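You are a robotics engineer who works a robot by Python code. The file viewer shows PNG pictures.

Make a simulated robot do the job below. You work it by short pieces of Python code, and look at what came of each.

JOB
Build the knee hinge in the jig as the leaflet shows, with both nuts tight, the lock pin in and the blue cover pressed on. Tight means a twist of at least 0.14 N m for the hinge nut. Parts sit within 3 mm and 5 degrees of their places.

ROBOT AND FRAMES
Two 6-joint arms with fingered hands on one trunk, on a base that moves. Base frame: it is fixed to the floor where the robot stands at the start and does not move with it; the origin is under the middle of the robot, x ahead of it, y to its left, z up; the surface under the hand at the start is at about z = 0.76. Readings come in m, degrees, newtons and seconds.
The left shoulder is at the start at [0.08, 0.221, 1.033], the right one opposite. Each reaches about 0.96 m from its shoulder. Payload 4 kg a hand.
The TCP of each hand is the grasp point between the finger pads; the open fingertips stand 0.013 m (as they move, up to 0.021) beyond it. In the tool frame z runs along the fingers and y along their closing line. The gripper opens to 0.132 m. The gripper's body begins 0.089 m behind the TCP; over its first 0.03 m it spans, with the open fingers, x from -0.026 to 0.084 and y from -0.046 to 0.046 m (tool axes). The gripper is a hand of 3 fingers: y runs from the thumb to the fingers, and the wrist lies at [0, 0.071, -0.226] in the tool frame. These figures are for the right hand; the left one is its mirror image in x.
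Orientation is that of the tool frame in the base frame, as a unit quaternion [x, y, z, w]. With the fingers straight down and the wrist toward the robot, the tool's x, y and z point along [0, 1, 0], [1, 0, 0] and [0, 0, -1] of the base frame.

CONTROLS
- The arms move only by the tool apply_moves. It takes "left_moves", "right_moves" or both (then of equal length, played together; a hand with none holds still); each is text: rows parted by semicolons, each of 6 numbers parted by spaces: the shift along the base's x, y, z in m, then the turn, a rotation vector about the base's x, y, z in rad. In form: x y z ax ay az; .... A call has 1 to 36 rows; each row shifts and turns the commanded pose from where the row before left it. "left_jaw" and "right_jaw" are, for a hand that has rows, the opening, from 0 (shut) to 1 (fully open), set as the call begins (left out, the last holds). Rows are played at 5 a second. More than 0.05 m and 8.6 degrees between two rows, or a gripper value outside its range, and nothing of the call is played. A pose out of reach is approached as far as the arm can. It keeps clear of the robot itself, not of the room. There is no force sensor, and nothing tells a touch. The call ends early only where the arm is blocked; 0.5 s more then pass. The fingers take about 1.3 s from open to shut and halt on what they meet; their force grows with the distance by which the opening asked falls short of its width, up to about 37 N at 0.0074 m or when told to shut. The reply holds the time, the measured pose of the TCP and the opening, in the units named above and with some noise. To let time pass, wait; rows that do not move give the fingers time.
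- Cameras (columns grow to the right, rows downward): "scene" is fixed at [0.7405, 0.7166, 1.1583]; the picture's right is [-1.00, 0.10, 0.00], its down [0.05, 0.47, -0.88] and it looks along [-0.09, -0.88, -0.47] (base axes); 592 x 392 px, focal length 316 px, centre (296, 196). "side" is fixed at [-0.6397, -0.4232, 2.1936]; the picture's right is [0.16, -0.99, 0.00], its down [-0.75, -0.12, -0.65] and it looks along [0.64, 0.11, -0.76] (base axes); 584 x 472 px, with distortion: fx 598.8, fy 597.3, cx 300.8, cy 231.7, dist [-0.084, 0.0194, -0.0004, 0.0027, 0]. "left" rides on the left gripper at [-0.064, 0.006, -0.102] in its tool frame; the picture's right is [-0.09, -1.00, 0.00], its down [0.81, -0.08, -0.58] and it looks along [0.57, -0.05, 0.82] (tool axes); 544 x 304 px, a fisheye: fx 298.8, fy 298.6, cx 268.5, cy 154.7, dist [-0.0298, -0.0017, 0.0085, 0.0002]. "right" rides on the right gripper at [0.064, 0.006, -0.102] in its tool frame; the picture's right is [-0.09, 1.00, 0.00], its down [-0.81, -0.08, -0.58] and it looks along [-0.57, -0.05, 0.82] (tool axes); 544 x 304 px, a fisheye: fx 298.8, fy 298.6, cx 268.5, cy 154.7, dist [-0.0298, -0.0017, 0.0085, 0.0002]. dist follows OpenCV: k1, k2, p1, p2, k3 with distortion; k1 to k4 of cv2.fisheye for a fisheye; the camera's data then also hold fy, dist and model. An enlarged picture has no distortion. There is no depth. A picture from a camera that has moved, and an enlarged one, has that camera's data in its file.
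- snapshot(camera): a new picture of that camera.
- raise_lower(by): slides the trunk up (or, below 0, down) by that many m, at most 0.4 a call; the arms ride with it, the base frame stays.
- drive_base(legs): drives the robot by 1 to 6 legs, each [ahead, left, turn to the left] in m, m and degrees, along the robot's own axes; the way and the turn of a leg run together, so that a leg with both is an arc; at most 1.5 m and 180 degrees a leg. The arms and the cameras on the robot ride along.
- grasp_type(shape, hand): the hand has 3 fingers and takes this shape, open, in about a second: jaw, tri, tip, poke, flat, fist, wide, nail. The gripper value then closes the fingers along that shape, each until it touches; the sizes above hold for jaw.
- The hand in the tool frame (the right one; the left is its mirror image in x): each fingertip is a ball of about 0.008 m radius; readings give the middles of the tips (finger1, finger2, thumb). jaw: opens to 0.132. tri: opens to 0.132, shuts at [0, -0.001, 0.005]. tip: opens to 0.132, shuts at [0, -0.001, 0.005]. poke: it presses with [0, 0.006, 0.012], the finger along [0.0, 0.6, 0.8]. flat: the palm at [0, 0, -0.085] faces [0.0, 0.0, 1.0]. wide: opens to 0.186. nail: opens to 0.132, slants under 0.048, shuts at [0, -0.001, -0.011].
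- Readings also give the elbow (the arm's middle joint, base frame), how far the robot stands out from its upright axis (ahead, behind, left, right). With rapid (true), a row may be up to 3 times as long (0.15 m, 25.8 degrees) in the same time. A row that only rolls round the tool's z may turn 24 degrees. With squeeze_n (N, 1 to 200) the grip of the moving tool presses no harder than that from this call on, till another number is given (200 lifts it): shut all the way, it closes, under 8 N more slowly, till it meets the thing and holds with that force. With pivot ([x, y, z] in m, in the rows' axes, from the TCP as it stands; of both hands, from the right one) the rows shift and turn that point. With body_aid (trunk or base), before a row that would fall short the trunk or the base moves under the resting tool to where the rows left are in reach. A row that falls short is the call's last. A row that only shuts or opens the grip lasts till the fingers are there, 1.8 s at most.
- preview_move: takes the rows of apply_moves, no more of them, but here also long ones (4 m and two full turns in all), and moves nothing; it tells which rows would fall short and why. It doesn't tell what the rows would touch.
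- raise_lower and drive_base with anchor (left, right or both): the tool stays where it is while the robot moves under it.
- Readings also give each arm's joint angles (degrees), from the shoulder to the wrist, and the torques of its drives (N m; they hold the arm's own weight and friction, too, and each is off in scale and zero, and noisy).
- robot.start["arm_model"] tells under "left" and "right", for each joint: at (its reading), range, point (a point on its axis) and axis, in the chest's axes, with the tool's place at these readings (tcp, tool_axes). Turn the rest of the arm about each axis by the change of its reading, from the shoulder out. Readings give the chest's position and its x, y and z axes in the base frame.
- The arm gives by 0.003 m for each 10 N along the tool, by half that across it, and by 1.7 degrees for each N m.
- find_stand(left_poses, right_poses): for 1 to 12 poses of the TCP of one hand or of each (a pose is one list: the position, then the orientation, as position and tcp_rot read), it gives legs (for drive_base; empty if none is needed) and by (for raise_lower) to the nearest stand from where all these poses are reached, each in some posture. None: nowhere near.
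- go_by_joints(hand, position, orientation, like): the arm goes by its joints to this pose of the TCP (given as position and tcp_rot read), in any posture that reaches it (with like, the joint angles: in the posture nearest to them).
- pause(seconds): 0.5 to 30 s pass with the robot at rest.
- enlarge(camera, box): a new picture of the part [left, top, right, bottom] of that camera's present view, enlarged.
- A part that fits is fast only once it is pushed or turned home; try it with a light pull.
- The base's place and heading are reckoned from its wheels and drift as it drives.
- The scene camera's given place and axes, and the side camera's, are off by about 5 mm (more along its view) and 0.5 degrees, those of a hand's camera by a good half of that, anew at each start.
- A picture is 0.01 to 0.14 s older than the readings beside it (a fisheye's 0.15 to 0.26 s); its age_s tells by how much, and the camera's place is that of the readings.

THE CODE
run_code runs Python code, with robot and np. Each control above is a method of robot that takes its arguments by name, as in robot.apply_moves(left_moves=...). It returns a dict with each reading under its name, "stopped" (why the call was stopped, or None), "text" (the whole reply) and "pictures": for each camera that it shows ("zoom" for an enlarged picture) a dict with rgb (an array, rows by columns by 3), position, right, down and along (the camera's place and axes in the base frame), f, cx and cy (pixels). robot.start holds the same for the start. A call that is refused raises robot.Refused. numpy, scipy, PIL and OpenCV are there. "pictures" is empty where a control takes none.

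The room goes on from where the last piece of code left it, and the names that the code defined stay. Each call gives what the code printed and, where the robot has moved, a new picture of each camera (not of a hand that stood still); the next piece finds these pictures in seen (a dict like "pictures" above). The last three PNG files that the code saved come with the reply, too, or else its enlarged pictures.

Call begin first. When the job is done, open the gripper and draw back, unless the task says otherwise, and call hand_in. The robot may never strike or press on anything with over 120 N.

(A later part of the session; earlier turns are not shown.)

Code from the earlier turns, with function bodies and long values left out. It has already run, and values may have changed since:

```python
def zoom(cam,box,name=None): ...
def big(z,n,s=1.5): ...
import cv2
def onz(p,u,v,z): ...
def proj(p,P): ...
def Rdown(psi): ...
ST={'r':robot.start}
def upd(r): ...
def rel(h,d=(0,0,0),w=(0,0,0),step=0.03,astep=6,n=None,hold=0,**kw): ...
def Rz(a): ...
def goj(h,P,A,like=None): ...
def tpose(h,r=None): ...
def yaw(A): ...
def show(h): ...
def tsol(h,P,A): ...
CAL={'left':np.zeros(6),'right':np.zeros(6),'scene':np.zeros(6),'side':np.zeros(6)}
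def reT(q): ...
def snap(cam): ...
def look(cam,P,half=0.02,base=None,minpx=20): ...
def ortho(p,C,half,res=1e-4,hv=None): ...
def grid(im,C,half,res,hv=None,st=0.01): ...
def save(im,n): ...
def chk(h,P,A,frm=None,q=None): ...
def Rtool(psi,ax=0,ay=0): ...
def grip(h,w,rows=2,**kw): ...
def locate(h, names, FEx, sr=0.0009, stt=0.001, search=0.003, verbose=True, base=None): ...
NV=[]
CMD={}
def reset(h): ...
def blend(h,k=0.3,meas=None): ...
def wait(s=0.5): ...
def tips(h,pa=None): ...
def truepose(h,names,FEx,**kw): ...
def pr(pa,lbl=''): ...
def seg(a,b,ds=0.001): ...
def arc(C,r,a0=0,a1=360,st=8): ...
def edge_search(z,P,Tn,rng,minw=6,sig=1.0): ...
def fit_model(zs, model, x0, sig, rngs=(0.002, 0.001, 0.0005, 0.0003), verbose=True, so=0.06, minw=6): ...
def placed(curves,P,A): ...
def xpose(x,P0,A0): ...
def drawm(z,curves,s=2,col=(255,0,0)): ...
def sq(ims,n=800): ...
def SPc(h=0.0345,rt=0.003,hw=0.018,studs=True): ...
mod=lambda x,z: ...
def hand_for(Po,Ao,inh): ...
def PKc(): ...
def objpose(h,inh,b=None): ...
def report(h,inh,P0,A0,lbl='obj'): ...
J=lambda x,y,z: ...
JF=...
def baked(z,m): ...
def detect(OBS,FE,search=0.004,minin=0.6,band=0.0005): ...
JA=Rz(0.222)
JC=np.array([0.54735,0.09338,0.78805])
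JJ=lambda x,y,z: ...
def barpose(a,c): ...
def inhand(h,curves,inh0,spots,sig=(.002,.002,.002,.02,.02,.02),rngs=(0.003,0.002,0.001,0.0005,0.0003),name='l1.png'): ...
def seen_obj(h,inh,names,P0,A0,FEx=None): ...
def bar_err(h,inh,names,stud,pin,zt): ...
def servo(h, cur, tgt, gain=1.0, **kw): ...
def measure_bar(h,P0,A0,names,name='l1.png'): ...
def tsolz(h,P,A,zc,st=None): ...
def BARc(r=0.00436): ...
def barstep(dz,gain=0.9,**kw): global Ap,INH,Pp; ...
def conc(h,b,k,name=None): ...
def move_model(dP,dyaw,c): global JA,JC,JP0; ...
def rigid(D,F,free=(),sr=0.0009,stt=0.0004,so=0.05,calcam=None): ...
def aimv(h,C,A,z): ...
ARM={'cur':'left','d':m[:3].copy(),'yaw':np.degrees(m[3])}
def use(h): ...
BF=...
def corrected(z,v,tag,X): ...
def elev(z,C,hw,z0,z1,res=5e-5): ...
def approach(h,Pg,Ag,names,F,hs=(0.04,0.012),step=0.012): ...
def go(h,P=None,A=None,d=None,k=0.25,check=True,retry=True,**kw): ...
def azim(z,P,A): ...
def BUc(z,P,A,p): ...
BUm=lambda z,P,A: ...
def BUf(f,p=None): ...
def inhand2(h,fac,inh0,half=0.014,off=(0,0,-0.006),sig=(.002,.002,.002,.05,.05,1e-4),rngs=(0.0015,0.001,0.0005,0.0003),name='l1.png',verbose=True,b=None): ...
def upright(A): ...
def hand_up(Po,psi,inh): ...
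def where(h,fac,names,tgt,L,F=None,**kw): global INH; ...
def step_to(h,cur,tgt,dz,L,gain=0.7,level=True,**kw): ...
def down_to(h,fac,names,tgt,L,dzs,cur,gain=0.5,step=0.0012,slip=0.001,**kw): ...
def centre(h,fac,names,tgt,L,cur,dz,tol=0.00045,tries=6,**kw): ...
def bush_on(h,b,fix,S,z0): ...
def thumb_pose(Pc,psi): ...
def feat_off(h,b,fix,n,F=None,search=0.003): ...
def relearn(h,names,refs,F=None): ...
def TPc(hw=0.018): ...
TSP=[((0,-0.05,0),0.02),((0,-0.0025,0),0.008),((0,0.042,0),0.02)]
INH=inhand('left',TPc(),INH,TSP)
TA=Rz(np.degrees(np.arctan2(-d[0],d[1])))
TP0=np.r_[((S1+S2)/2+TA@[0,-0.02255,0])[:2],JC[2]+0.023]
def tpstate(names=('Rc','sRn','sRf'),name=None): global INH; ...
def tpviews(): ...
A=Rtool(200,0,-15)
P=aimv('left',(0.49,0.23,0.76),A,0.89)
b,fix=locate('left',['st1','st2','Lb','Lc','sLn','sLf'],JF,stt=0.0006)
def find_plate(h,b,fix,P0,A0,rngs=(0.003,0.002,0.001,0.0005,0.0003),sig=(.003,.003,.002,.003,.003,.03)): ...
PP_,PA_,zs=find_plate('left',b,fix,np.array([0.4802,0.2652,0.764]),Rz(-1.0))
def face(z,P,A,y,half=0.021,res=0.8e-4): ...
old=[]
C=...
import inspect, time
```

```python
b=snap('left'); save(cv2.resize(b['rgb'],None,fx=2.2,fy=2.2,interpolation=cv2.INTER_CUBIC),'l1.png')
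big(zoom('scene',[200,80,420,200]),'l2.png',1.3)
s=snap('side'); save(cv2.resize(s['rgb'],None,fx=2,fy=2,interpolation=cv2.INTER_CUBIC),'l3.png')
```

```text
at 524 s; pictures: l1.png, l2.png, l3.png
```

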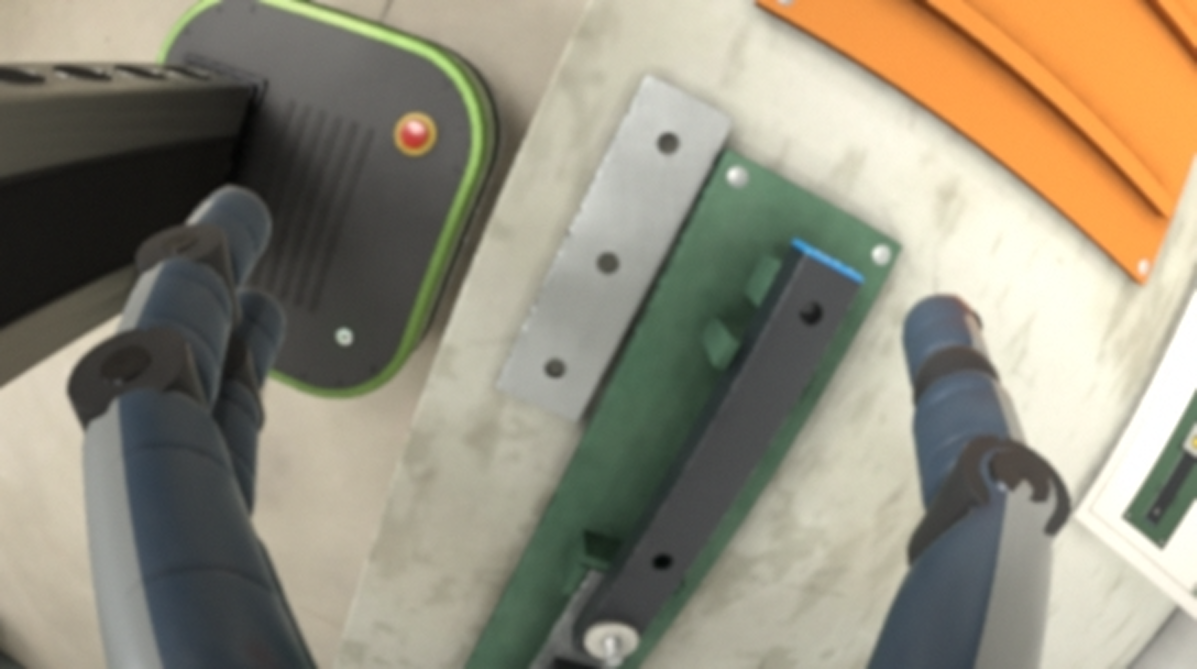

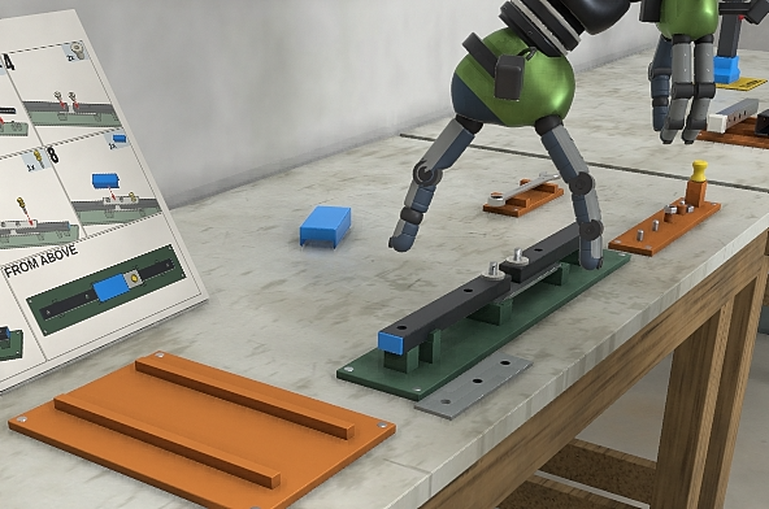

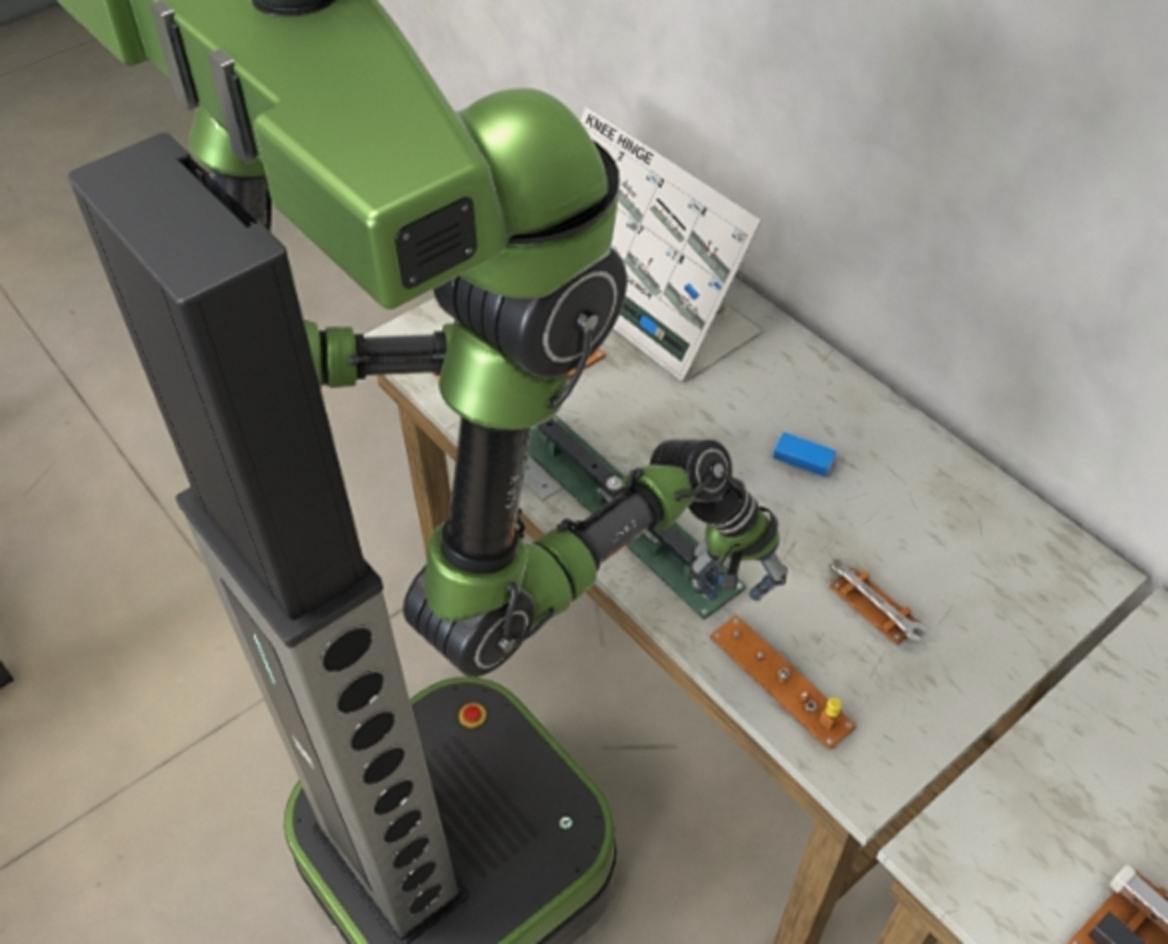

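```python
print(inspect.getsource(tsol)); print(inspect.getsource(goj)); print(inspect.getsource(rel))
print([ (j['range']) for j in robot.start['arm_model']['left']['joints']] if 'joints' in robot.start['arm_model']['left'] else robot.start['arm_model']['left'])
for P in [(0.481,0.265,0.775),(0.46,0.35,0.775),(0.46,0.265,0.775),(0.60,0.46,0.79),(0.546,0.09,0.86)]:
    print(P)
    for psi in (170,180,190,225,270,315,360):
        print('  ',psi,chk('left',np.array(P),Rdown(psi)) if psi<350 else '', tsol('left',np.array(P),Rdown(psi))[:1] if psi>300 else '')
```

```text
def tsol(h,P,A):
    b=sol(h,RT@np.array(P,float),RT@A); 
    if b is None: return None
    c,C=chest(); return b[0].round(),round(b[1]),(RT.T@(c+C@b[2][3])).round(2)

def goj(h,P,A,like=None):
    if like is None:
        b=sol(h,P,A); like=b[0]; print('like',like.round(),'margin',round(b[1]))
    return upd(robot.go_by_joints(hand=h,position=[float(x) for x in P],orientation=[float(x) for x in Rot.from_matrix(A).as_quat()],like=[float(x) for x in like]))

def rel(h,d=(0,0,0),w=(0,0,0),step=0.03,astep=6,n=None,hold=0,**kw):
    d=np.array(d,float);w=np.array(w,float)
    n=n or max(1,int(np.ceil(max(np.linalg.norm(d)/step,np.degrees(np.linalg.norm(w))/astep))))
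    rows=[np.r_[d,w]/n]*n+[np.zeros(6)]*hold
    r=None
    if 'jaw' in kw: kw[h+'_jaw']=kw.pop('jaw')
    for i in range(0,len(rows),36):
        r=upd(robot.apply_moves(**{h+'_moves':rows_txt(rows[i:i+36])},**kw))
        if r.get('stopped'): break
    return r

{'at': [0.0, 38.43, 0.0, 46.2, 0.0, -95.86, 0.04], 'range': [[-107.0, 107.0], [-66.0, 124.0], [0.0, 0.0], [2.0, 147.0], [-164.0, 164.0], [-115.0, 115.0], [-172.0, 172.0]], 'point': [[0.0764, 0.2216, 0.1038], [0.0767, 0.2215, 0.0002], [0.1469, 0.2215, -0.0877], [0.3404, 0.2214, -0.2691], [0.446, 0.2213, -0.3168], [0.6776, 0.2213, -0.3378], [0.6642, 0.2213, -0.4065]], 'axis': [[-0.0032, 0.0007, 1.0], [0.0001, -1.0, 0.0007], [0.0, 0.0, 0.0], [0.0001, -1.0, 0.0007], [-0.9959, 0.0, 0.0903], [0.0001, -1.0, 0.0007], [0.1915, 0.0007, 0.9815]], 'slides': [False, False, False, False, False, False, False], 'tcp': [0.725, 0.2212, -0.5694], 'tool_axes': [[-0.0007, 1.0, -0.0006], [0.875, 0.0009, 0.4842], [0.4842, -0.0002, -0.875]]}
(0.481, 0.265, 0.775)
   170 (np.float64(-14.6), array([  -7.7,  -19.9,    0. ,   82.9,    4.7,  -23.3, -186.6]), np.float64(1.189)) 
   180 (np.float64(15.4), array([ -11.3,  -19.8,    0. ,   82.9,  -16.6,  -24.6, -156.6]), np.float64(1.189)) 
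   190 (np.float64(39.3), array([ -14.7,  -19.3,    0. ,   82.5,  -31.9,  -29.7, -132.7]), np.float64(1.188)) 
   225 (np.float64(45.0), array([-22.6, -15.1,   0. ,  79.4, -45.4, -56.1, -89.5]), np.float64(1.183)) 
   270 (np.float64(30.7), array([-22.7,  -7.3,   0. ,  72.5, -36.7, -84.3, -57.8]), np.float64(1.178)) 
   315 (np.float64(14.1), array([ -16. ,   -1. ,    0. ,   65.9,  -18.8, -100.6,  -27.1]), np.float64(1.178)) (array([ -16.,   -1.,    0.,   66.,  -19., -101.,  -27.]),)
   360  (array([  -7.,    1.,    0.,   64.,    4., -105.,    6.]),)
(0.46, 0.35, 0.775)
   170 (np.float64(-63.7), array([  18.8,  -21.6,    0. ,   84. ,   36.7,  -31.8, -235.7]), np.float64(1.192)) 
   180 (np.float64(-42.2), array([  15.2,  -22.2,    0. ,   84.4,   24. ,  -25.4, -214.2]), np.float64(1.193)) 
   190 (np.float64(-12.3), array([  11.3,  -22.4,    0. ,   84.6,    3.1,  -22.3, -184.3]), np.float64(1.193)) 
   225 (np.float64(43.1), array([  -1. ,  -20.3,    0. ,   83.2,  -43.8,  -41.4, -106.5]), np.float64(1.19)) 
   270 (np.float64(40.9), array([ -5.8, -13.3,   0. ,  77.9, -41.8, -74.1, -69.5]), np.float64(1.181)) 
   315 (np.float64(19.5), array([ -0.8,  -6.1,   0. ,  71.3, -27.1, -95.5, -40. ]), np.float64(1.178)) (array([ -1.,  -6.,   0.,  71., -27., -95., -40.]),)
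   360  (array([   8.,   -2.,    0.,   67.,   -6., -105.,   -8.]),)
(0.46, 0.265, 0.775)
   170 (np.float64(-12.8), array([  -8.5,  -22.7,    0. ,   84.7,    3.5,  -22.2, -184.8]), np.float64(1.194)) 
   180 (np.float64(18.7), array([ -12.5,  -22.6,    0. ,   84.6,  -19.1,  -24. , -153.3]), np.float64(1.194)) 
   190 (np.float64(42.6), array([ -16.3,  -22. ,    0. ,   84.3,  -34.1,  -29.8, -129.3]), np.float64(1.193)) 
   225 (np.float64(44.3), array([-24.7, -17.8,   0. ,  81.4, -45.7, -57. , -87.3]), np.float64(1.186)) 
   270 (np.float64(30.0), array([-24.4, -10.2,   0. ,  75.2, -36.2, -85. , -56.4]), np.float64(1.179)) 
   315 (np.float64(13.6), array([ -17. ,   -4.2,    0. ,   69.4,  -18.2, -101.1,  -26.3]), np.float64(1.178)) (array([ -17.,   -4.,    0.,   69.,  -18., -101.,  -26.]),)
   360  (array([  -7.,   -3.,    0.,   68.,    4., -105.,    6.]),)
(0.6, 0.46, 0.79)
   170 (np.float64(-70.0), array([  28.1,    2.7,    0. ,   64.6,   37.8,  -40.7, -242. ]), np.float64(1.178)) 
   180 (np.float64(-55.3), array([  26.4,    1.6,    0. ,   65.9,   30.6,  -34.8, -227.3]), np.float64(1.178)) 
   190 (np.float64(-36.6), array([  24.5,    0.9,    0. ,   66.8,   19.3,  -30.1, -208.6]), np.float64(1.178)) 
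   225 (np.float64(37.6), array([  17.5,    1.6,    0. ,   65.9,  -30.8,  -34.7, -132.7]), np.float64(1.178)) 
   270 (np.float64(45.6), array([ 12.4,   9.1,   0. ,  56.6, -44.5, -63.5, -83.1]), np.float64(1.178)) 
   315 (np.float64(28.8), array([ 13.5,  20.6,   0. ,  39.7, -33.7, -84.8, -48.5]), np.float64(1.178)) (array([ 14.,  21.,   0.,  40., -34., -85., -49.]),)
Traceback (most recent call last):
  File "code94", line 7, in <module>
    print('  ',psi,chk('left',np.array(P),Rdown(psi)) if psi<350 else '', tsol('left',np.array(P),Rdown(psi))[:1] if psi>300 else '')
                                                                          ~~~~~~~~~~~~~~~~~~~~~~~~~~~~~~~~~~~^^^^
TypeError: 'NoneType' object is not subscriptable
at 524 s; pictures: none, as the robot has not moved
```

```python
h='left'
go(h,[0.48,0.265,0.86],Rdown(270),astep=7,jaw=0.05/0.132)
wait()
print(ST['r']['left_fingertips']); show(h)
go(h,[0.4795,0.265,0.80],Rdown(269))
wait()
pa,b,fix=truepose(h,['sLn','sLf','Lc'],JF,stt=0.0006); print(pa[0]); blend(h,0.6,pa)
print(tips(h,pa))
P_,A_,zs=find_plate(h,b,fix,PP_,PA_)
save(cv2.resize(b['rgb'],None,fx=2.2,fy=2.2,interpolation=cv2.INTER_CUBIC),'l1.png')
big(zoom('scene',[300,130,420,200]),'l2.png',1.3)
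```

```text
[[-0.012, 0.0331, 0.0051], [0.012, 0.0328, 0.0045], [-0.0001, -0.034, 0.004]]
left P [0.4809 0.2656 0.8601] psi 269.53 z-axis [-0.0012 -0.0026 -1.    ] w 0.049 q [-22.6, -13.2, 0.0, 93.3, -36.8, -95.8, -67.1] t 526.9
loc ['Lc'] rot [-0.01  0.02 -0.  ] t [-0.44 -0.3  -0.76] res [0.]
[0.4806 0.2661 0.7986]
[[0.4681 0.2332 0.7935]
 [0.4921 0.2332 0.794 ]
 [0.481  0.3001 0.7946]]
edges 173 median err mm 0.051 inl 0.87
[481.229  264.7771 763.9316] yaw -0.92 [-0.0748 -0.0671] [0.0707 0.0379 0.1444]
at 528 s; pictures: scene, left, side, l1.png, l2.png
```

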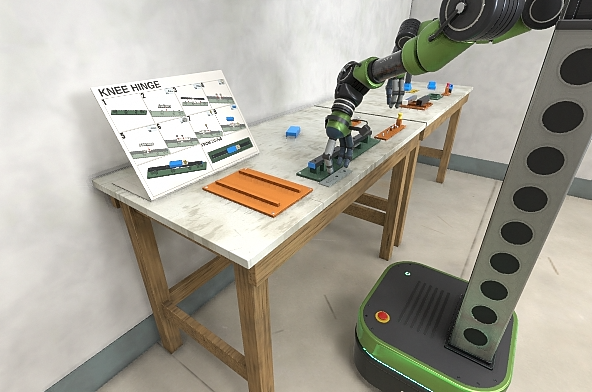

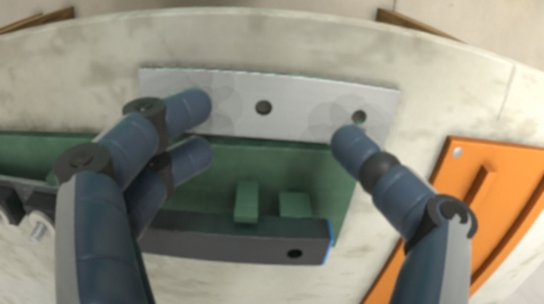

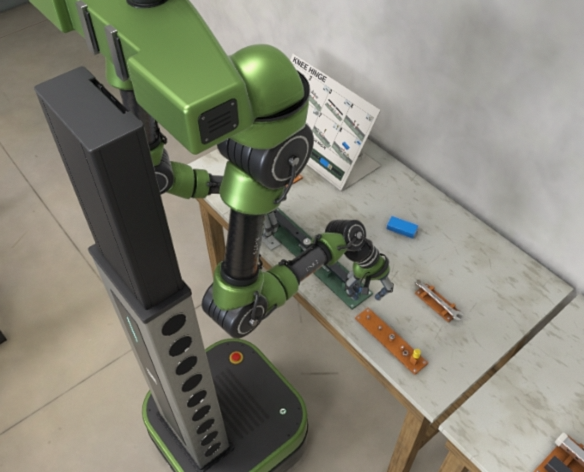

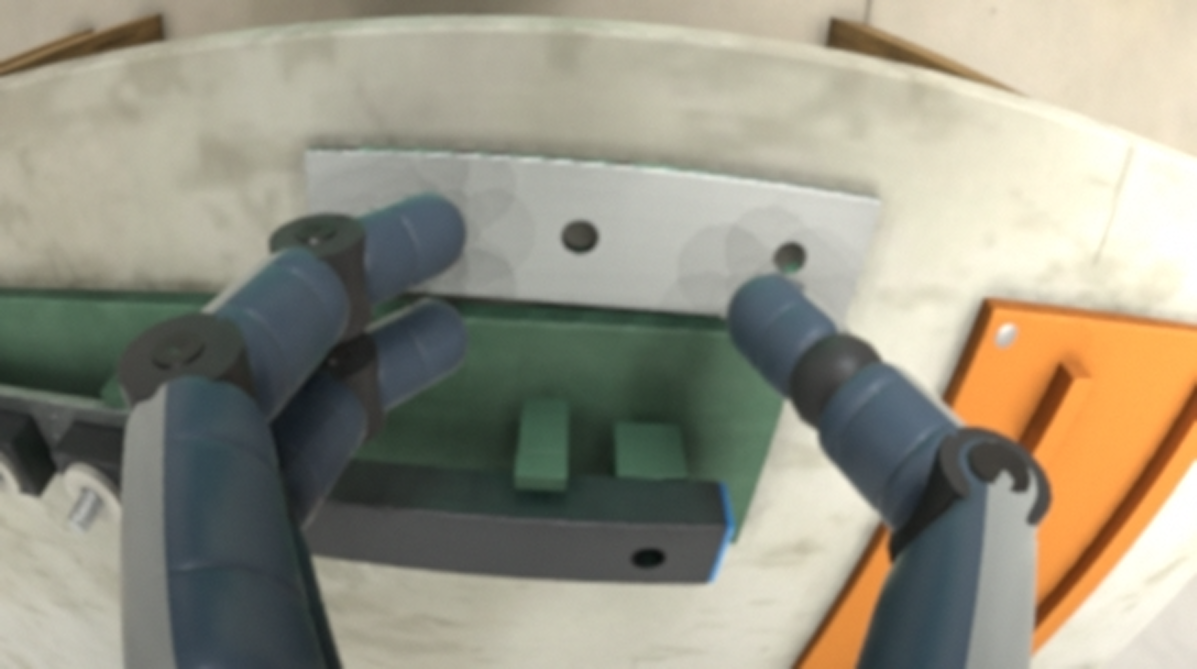

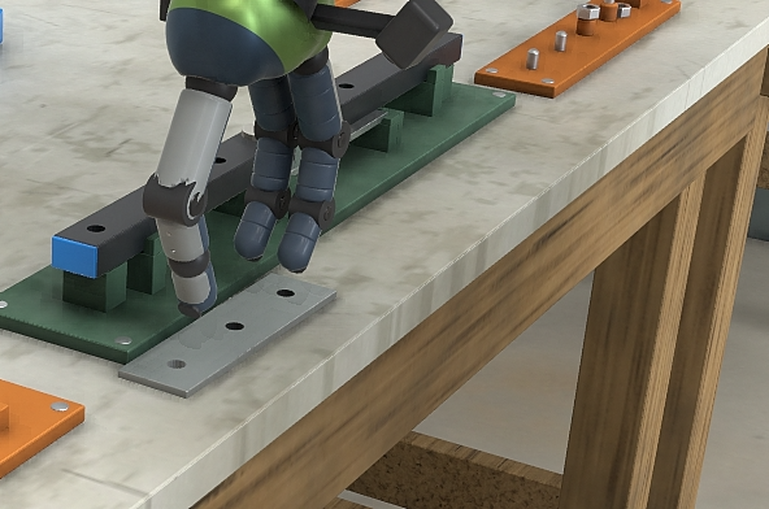

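```python
print(CMD[h][0])
go(h,[0.4800,0.2645,0.781],k=0,step=0.008); wait()
t0=np.array(ST['r']['left_joint torques'] if 'left_joint torques' in ST['r'] else [0]); print([k for k in ST['r'] if 'left' in k])
for dz in (-0.003,-0.0025):
    go(h,d=[0,0,dz],k=0,n=1); wait(); print(CMD[h][0],tpose(h)[0],ST['r']['left_fingertips'],ST['r']['left_width'])
big(zoom('scene',[310,150,360,190]),'l2.png',1.3)
go(h,d=[-0.010,-0.008,0],k=0,step=0.003); wait(); show(h)
pa,b,fix=truepose(h,['sLn','sLf','Lc'],JF,stt=0.0006); print(pa[0])
save(cv2.resize(b['rgb'],None,fx=2.2,fy=2.2,interpolation=cv2.INTER_CUBIC),'l1.png')
big(zoom('scene',[310,150,360,190]),'l3.png',1.3)
```

```text
[0.4802 0.2658 0.799 ]
['left_position', 'left_tcp_rot', 'left_width', 'left_shape', 'left_fingertips', 'left_joint angles', 'left_joint torques', 'left_elbow', 'trunk travel left (down, up)']
[0.48   0.2645 0.778 ] [0.4798 0.263  0.7796] [[-0.012, 0.0331, 0.0051], [0.012, 0.0328, 0.0045], [-0.0001, -0.034, 0.004]] 0.0493
!! off by 4.4 mm 0.2 deg ["left joints allow a turn about the tool's z of: [80.0, -250.0]"]
[0.48   0.2645 0.7755] [0.4797 0.2625 0.7794] [[-0.012, 0.0331, 0.0051], [0.0122, 0.0334, 0.0054], [0.0, -0.0353, 0.0043]] 0.0502
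!! off by 4.0 mm 0.3 deg ["left joints allow a turn about the tool's z of: [80.0, -250.0]"]
left P [0.4724 0.2557 0.7787] psi 269.06 z-axis [ 0.0014 -0.0038 -1.    ] w 0.0494 q [-25.0, -8.8, 0.0, 74.6, -36.1, -85.2, -57.0] t 534.2
loc ['Lc'] rot [-0.01 -0.   -0.01] t [ 0.21 -0.78  0.08] res [0.]
[0.4734 0.2559 0.7782]
at 534 s; pictures: scene, left, side, l2.png, l1.png, l3.png
```

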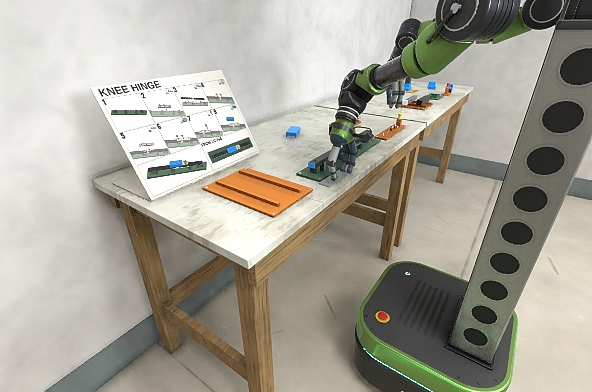

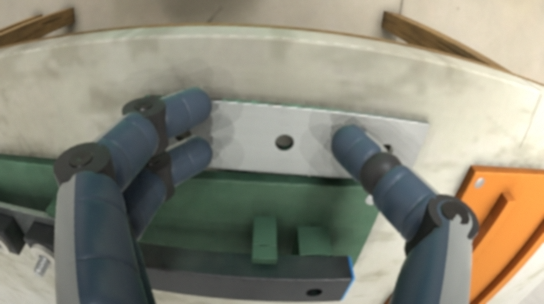

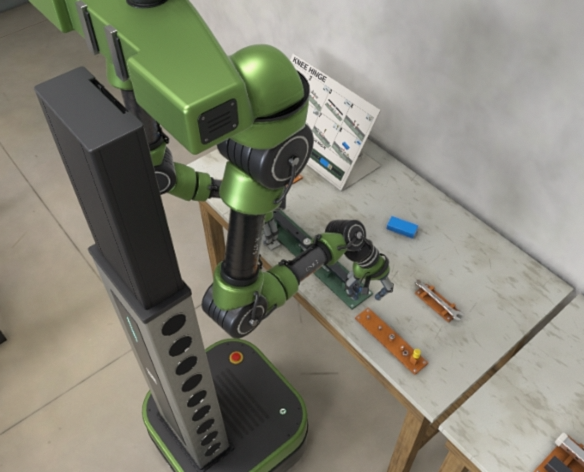

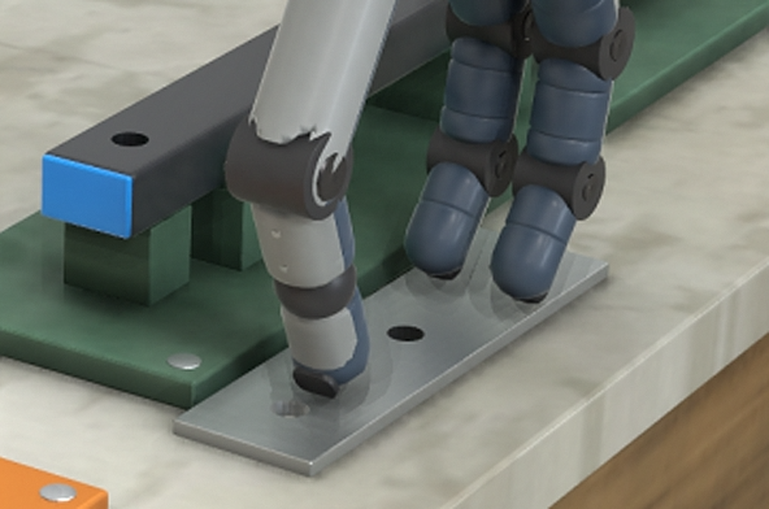

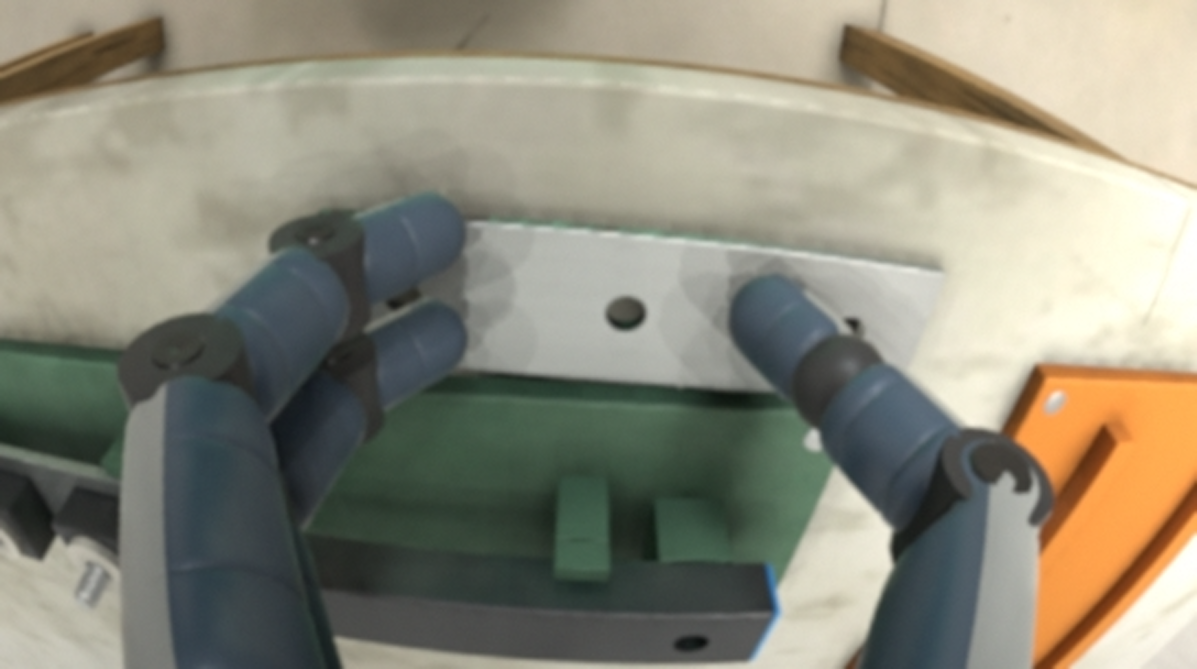

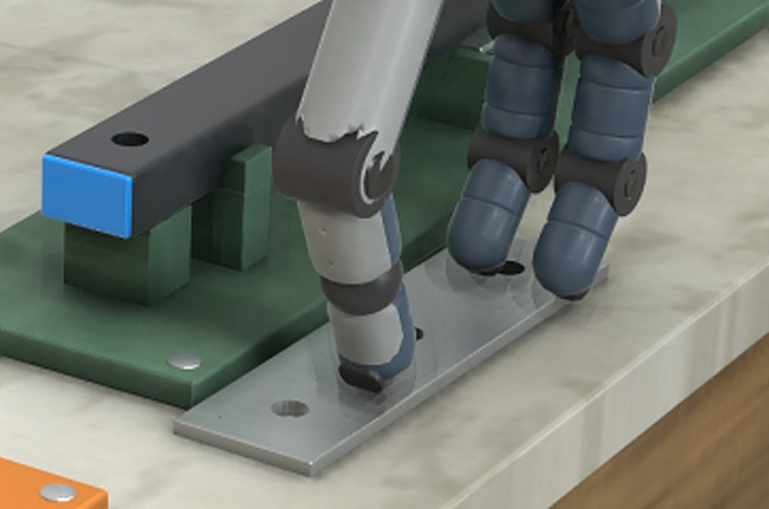

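```python
go(h,d=[0,0,0.012],k=0,step=0.006); wait(); reset(h)
go(h,[0.478,0.262,0.83],Rdown(269)); 
r=upd(robot.grasp_type(shape='poke',hand='left')); wait(); print(r['left_fingertips'],r['left_width']); show(h)
b=snap('left'); save(cv2.resize(b['rgb'],None,fx=2.2,fy=2.2,interpolation=cv2.INTER_CUBIC),'l1.png')
big(zoom('scene',[300,125,380,190]),'l2.png',1.6)
```

```text
[[-0.0118, 0.0113, -0.0203], [0.0124, 0.0121, -0.02], [0.0003, 0.0253, -0.0121]] 0.0
left P [0.4779 0.2633 0.8289] psi 269.06 z-axis [ 0.0043  0.0058 -1.    ] w 0.0 q [-23.7, -12.1, 0.0, 87.0, -36.9, -91.9, -63.4] t 538.9
at 539 s; pictures: scene, left, side, l1.png, l2.png
```

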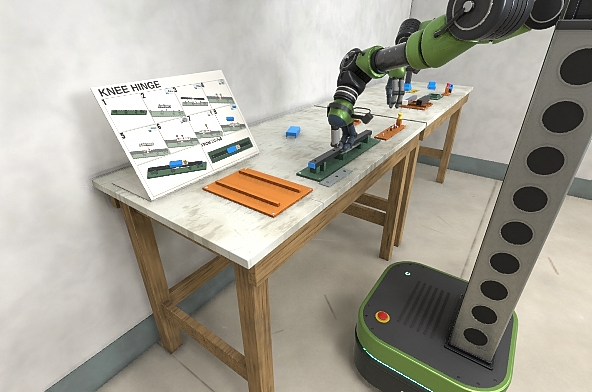

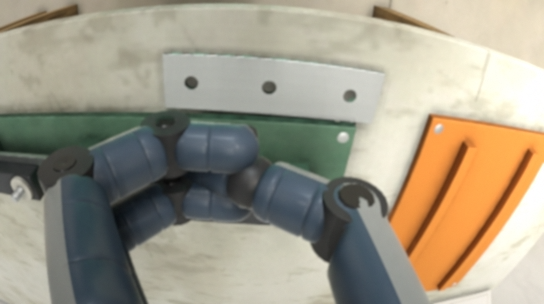

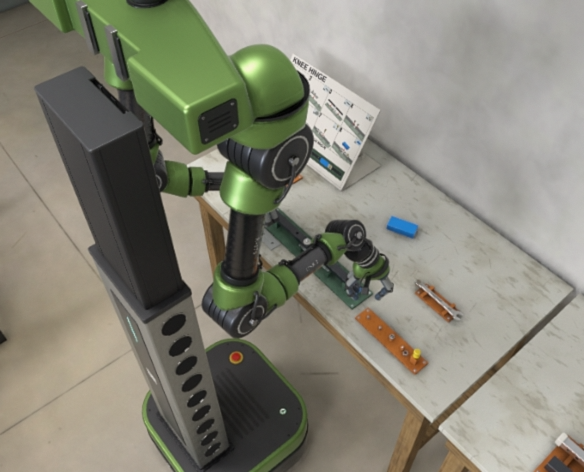

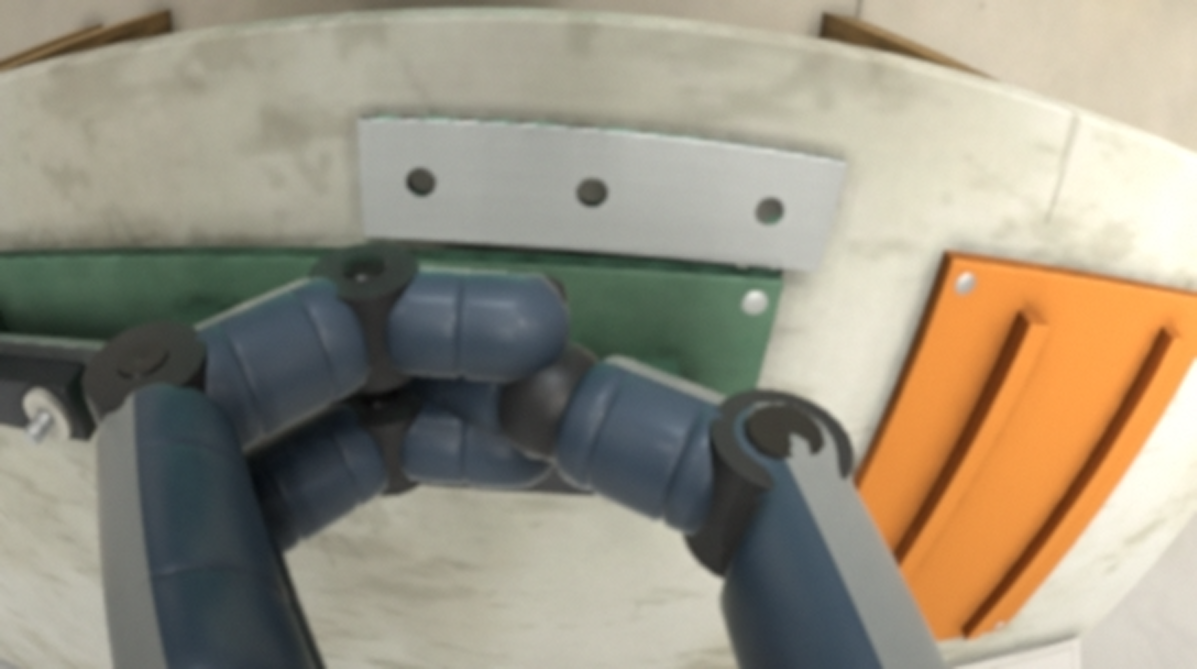

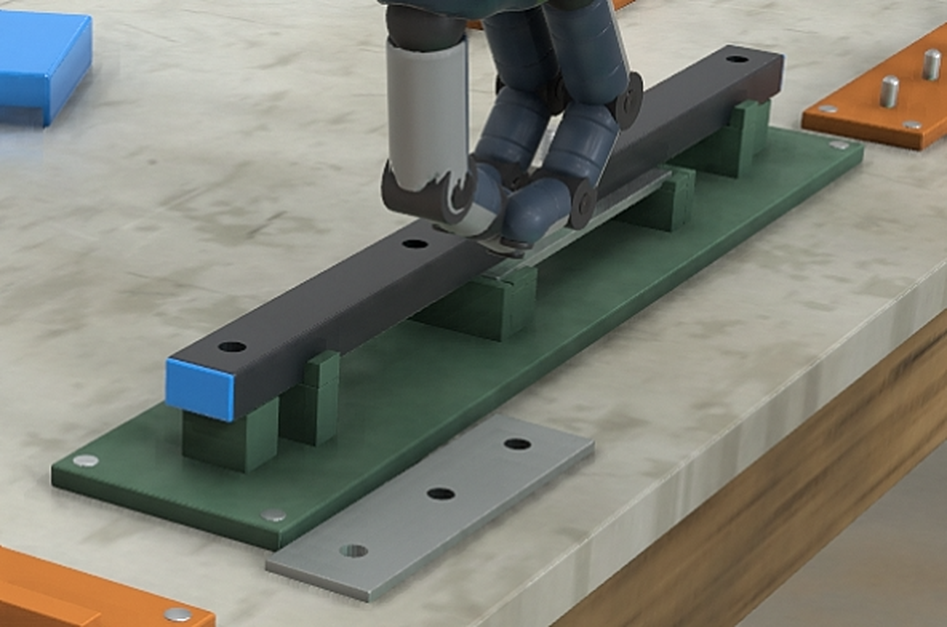

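```python
print(ST['r']['left_fingertips'],ST['r']['left_shape'])
go(h,[0.46,0.262,0.87],Rdown(190),astep=7)
ims=[]
for sh in ('jaw','flat','wide','nail'):
    r=upd(robot.grasp_type(shape=sh,hand='left')); wait()
    if sh=='nail': grip(h,0.046); wait()
    print(sh,ST['r']['left_fingertips'],ST['r']['left_width'])
    ims.append(zoom('scene',[305,100,395,165])['rgb'])
save(np.vstack([np.hstack(ims[:2]),np.hstack(ims[2:])]),'l1.png')
```

```text
[[-0.0126, 0.0135, -0.0224], [0.012, 0.0141, -0.0223], [0.0001, 0.0254, -0.014]] poke
jaw [[-0.0123, 0.0741, 0.0043], [0.012, 0.074, 0.0045], [0.0006, -0.0751, 0.0034]] 0.1322
flat [[-0.0126, 0.0252, 0.0159], [0.0121, 0.0257, 0.0163], [-0.0002, 0.0232, 0.0008]] 0.0
wide [[-0.0121, 0.1014, -0.0126], [0.0126, 0.1006, -0.011], [0.0003, -0.1031, -0.0147]] 0.1844
nail [[-0.0121, 0.0313, -0.0101], [0.0127, 0.0312, -0.0103], [0.0001, -0.0318, -0.0127]] 0.0453
at 550 s; pictures: scene, left, side, l1.png
```

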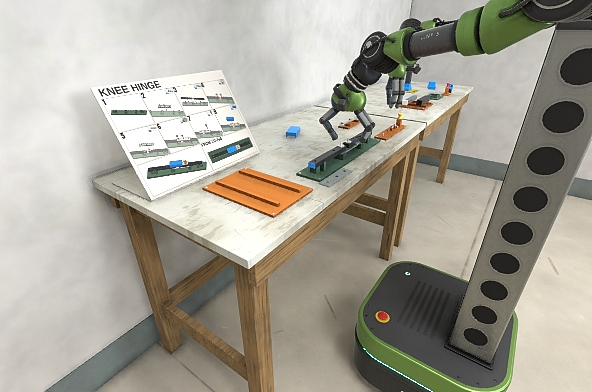

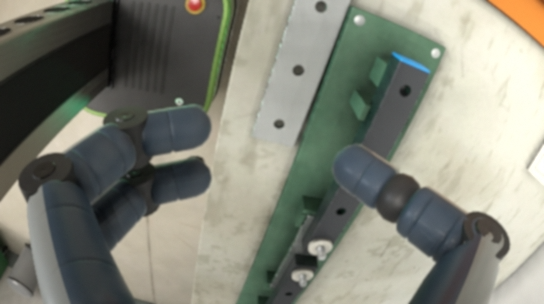

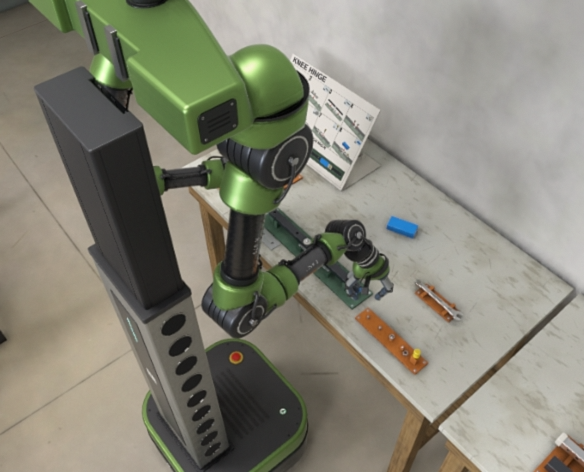

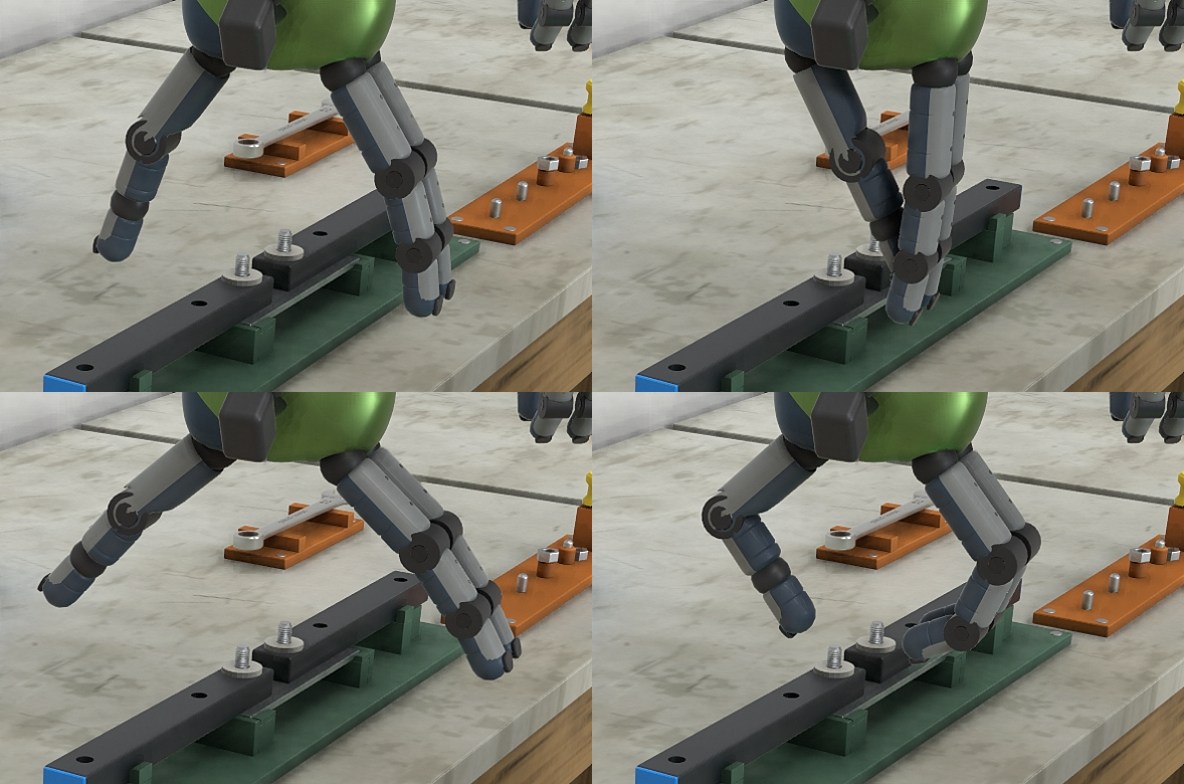

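```python
r=upd(robot.grasp_type(shape='flat',hand='left')); wait(); print(ST['r']['left_fingertips']); reset(h)
A=Rtool(269,-25); tp=np.mean(ST['r']['left_fingertips'][:2],0); tp[0]=0
Ptip=np.array([0.4812,0.265,0.7722]); Pg=Ptip-A@tp; print(Pg,chk(h,Pg,A),chk(h,Pg+[-0.022,-0.04,0],A))
go(h,Pg+[0,0,0.07],A,astep=7)
go(h,Pg+[0,0,0.012],A,step=0.012); wait()
pa,b,fix=truepose(h,['sLn','sLf','Lc'],JF,stt=0.0006); blend(h,0.6,pa); print(tips(h,pa))
save(cv2.resize(b['rgb'],None,fx=2.2,fy=2.2,interpolation=cv2.INTER_CUBIC),'l1.png')
big(zoom('scene',[305,140,375,190]),'l2.png',1.5)
```

```text
[[-0.0121, 0.023, 0.0164], [0.0122, 0.0226, 0.016], [0.0, 0.0218, 0.0022]]
[0.4817 0.2925 0.7772] (np.float64(37.1), array([  4.3, -11. ,   0. ,  78.1, -16.4, -66.6, -89.4]), np.float64(1.179)) (np.float64(38.6), array([ -4.7, -14.2,   0. ,  80.9, -16.2, -68.4, -80.7]), np.float64(1.181))
loc ['sLn', 'Lc'] rot [ 0.06 -0.01 -0.09] t [-0.74 -0.06  0.65] res [0.03 0.03]
[[0.4685 0.2657 0.7845]
 [0.4928 0.266  0.7847]
 [0.4807 0.2726 0.7969]]
at 557 s; pictures: scene, left, side, l1.png, l2.png
```

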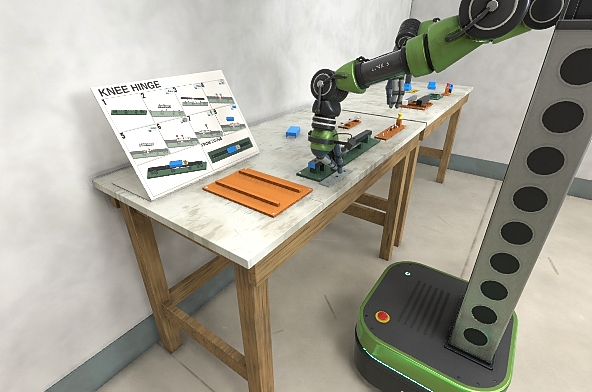

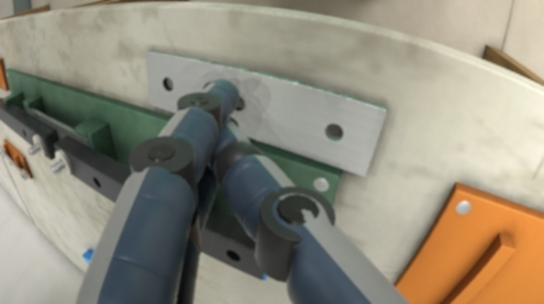

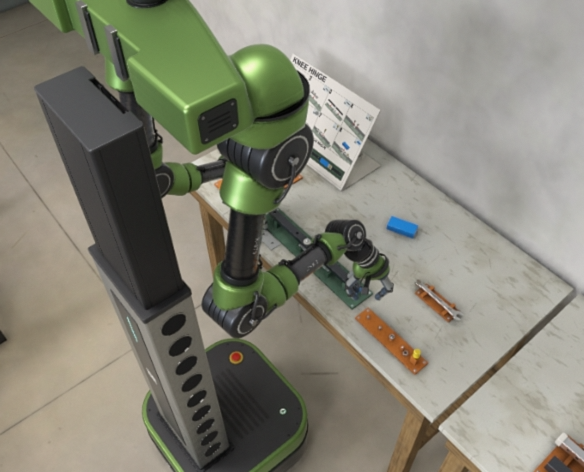

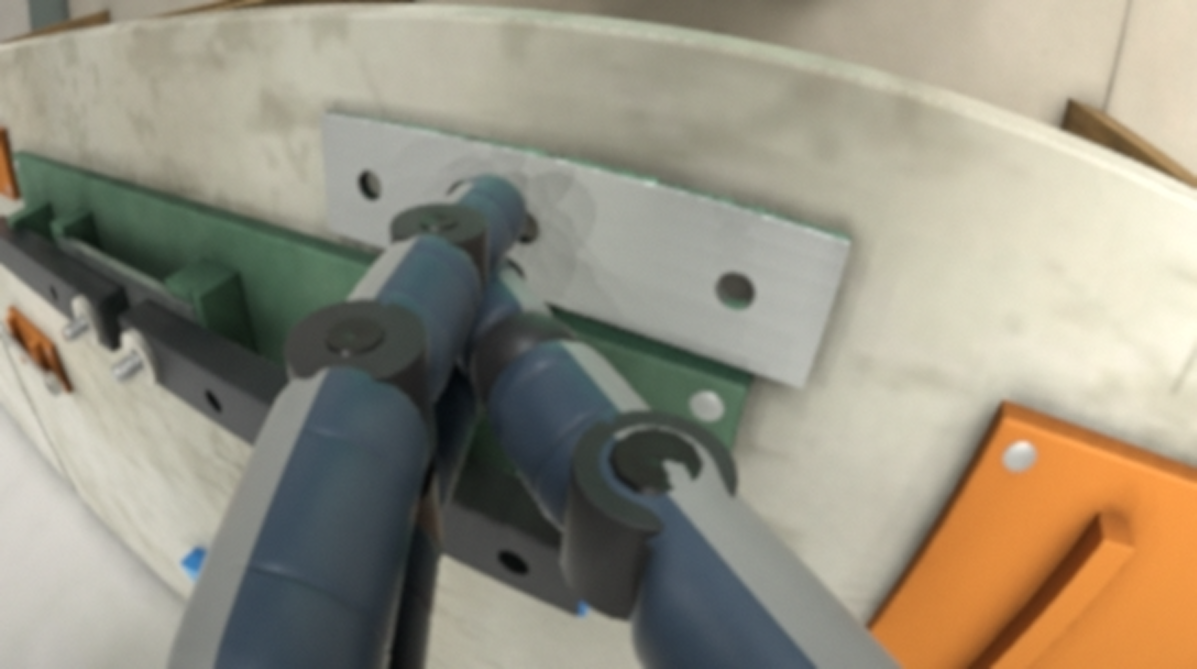

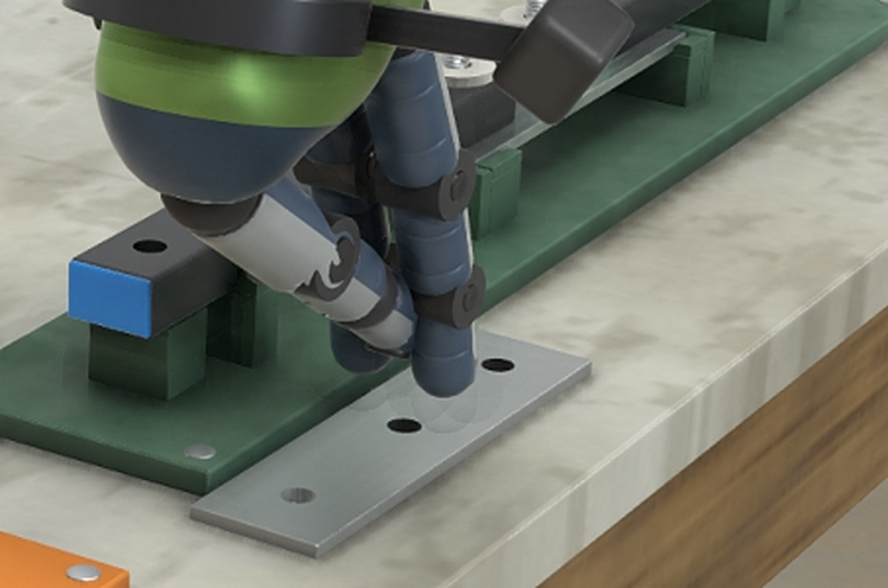

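```python
go(h,Pg+[0,0,0.001],k=0,step=0.004); wait(); print(tips(h))
go(h,Pg+[0,0,-0.003],k=0,step=0.002); wait(); print(tips(h),ST['r']['left_fingertips'])
go(h,d=[-0.010,-0.008,0],k=0,step=0.003); wait(); print(tips(h))
pa,b,fix=truepose(h,['sLn','sLf','Lc'],JF,stt=0.0006); print(pa[0])
save(cv2.resize(b['rgb'],None,fx=2.2,fy=2.2,interpolation=cv2.INTER_CUBIC),'l1.png')
big(zoom('scene',[305,140,375,190]),'l2.png',1.5)
```

```text
[[0.469  0.2655 0.7707]
 [0.4934 0.2657 0.7709]
 [0.4812 0.2724 0.7831]]
[[0.469  0.2645 0.7689]
 [0.4933 0.2648 0.7692]
 [0.4811 0.2715 0.7813]] [[-0.0121, 0.023, 0.0164], [0.0122, 0.0226, 0.016], [0.0, 0.0218, 0.0022]]
[[0.4606 0.2568 0.771 ]
 [0.4849 0.257  0.7714]
 [0.4728 0.2637 0.7835]]
loc ['Lc'] rot [-0.01  0.01 -0.02] t [-0.38 -1.2  -0.26] res [0.]
[0.4752 0.2847 0.7748]
at 561 s; pictures: scene, left, side, l1.png, l2.png
```

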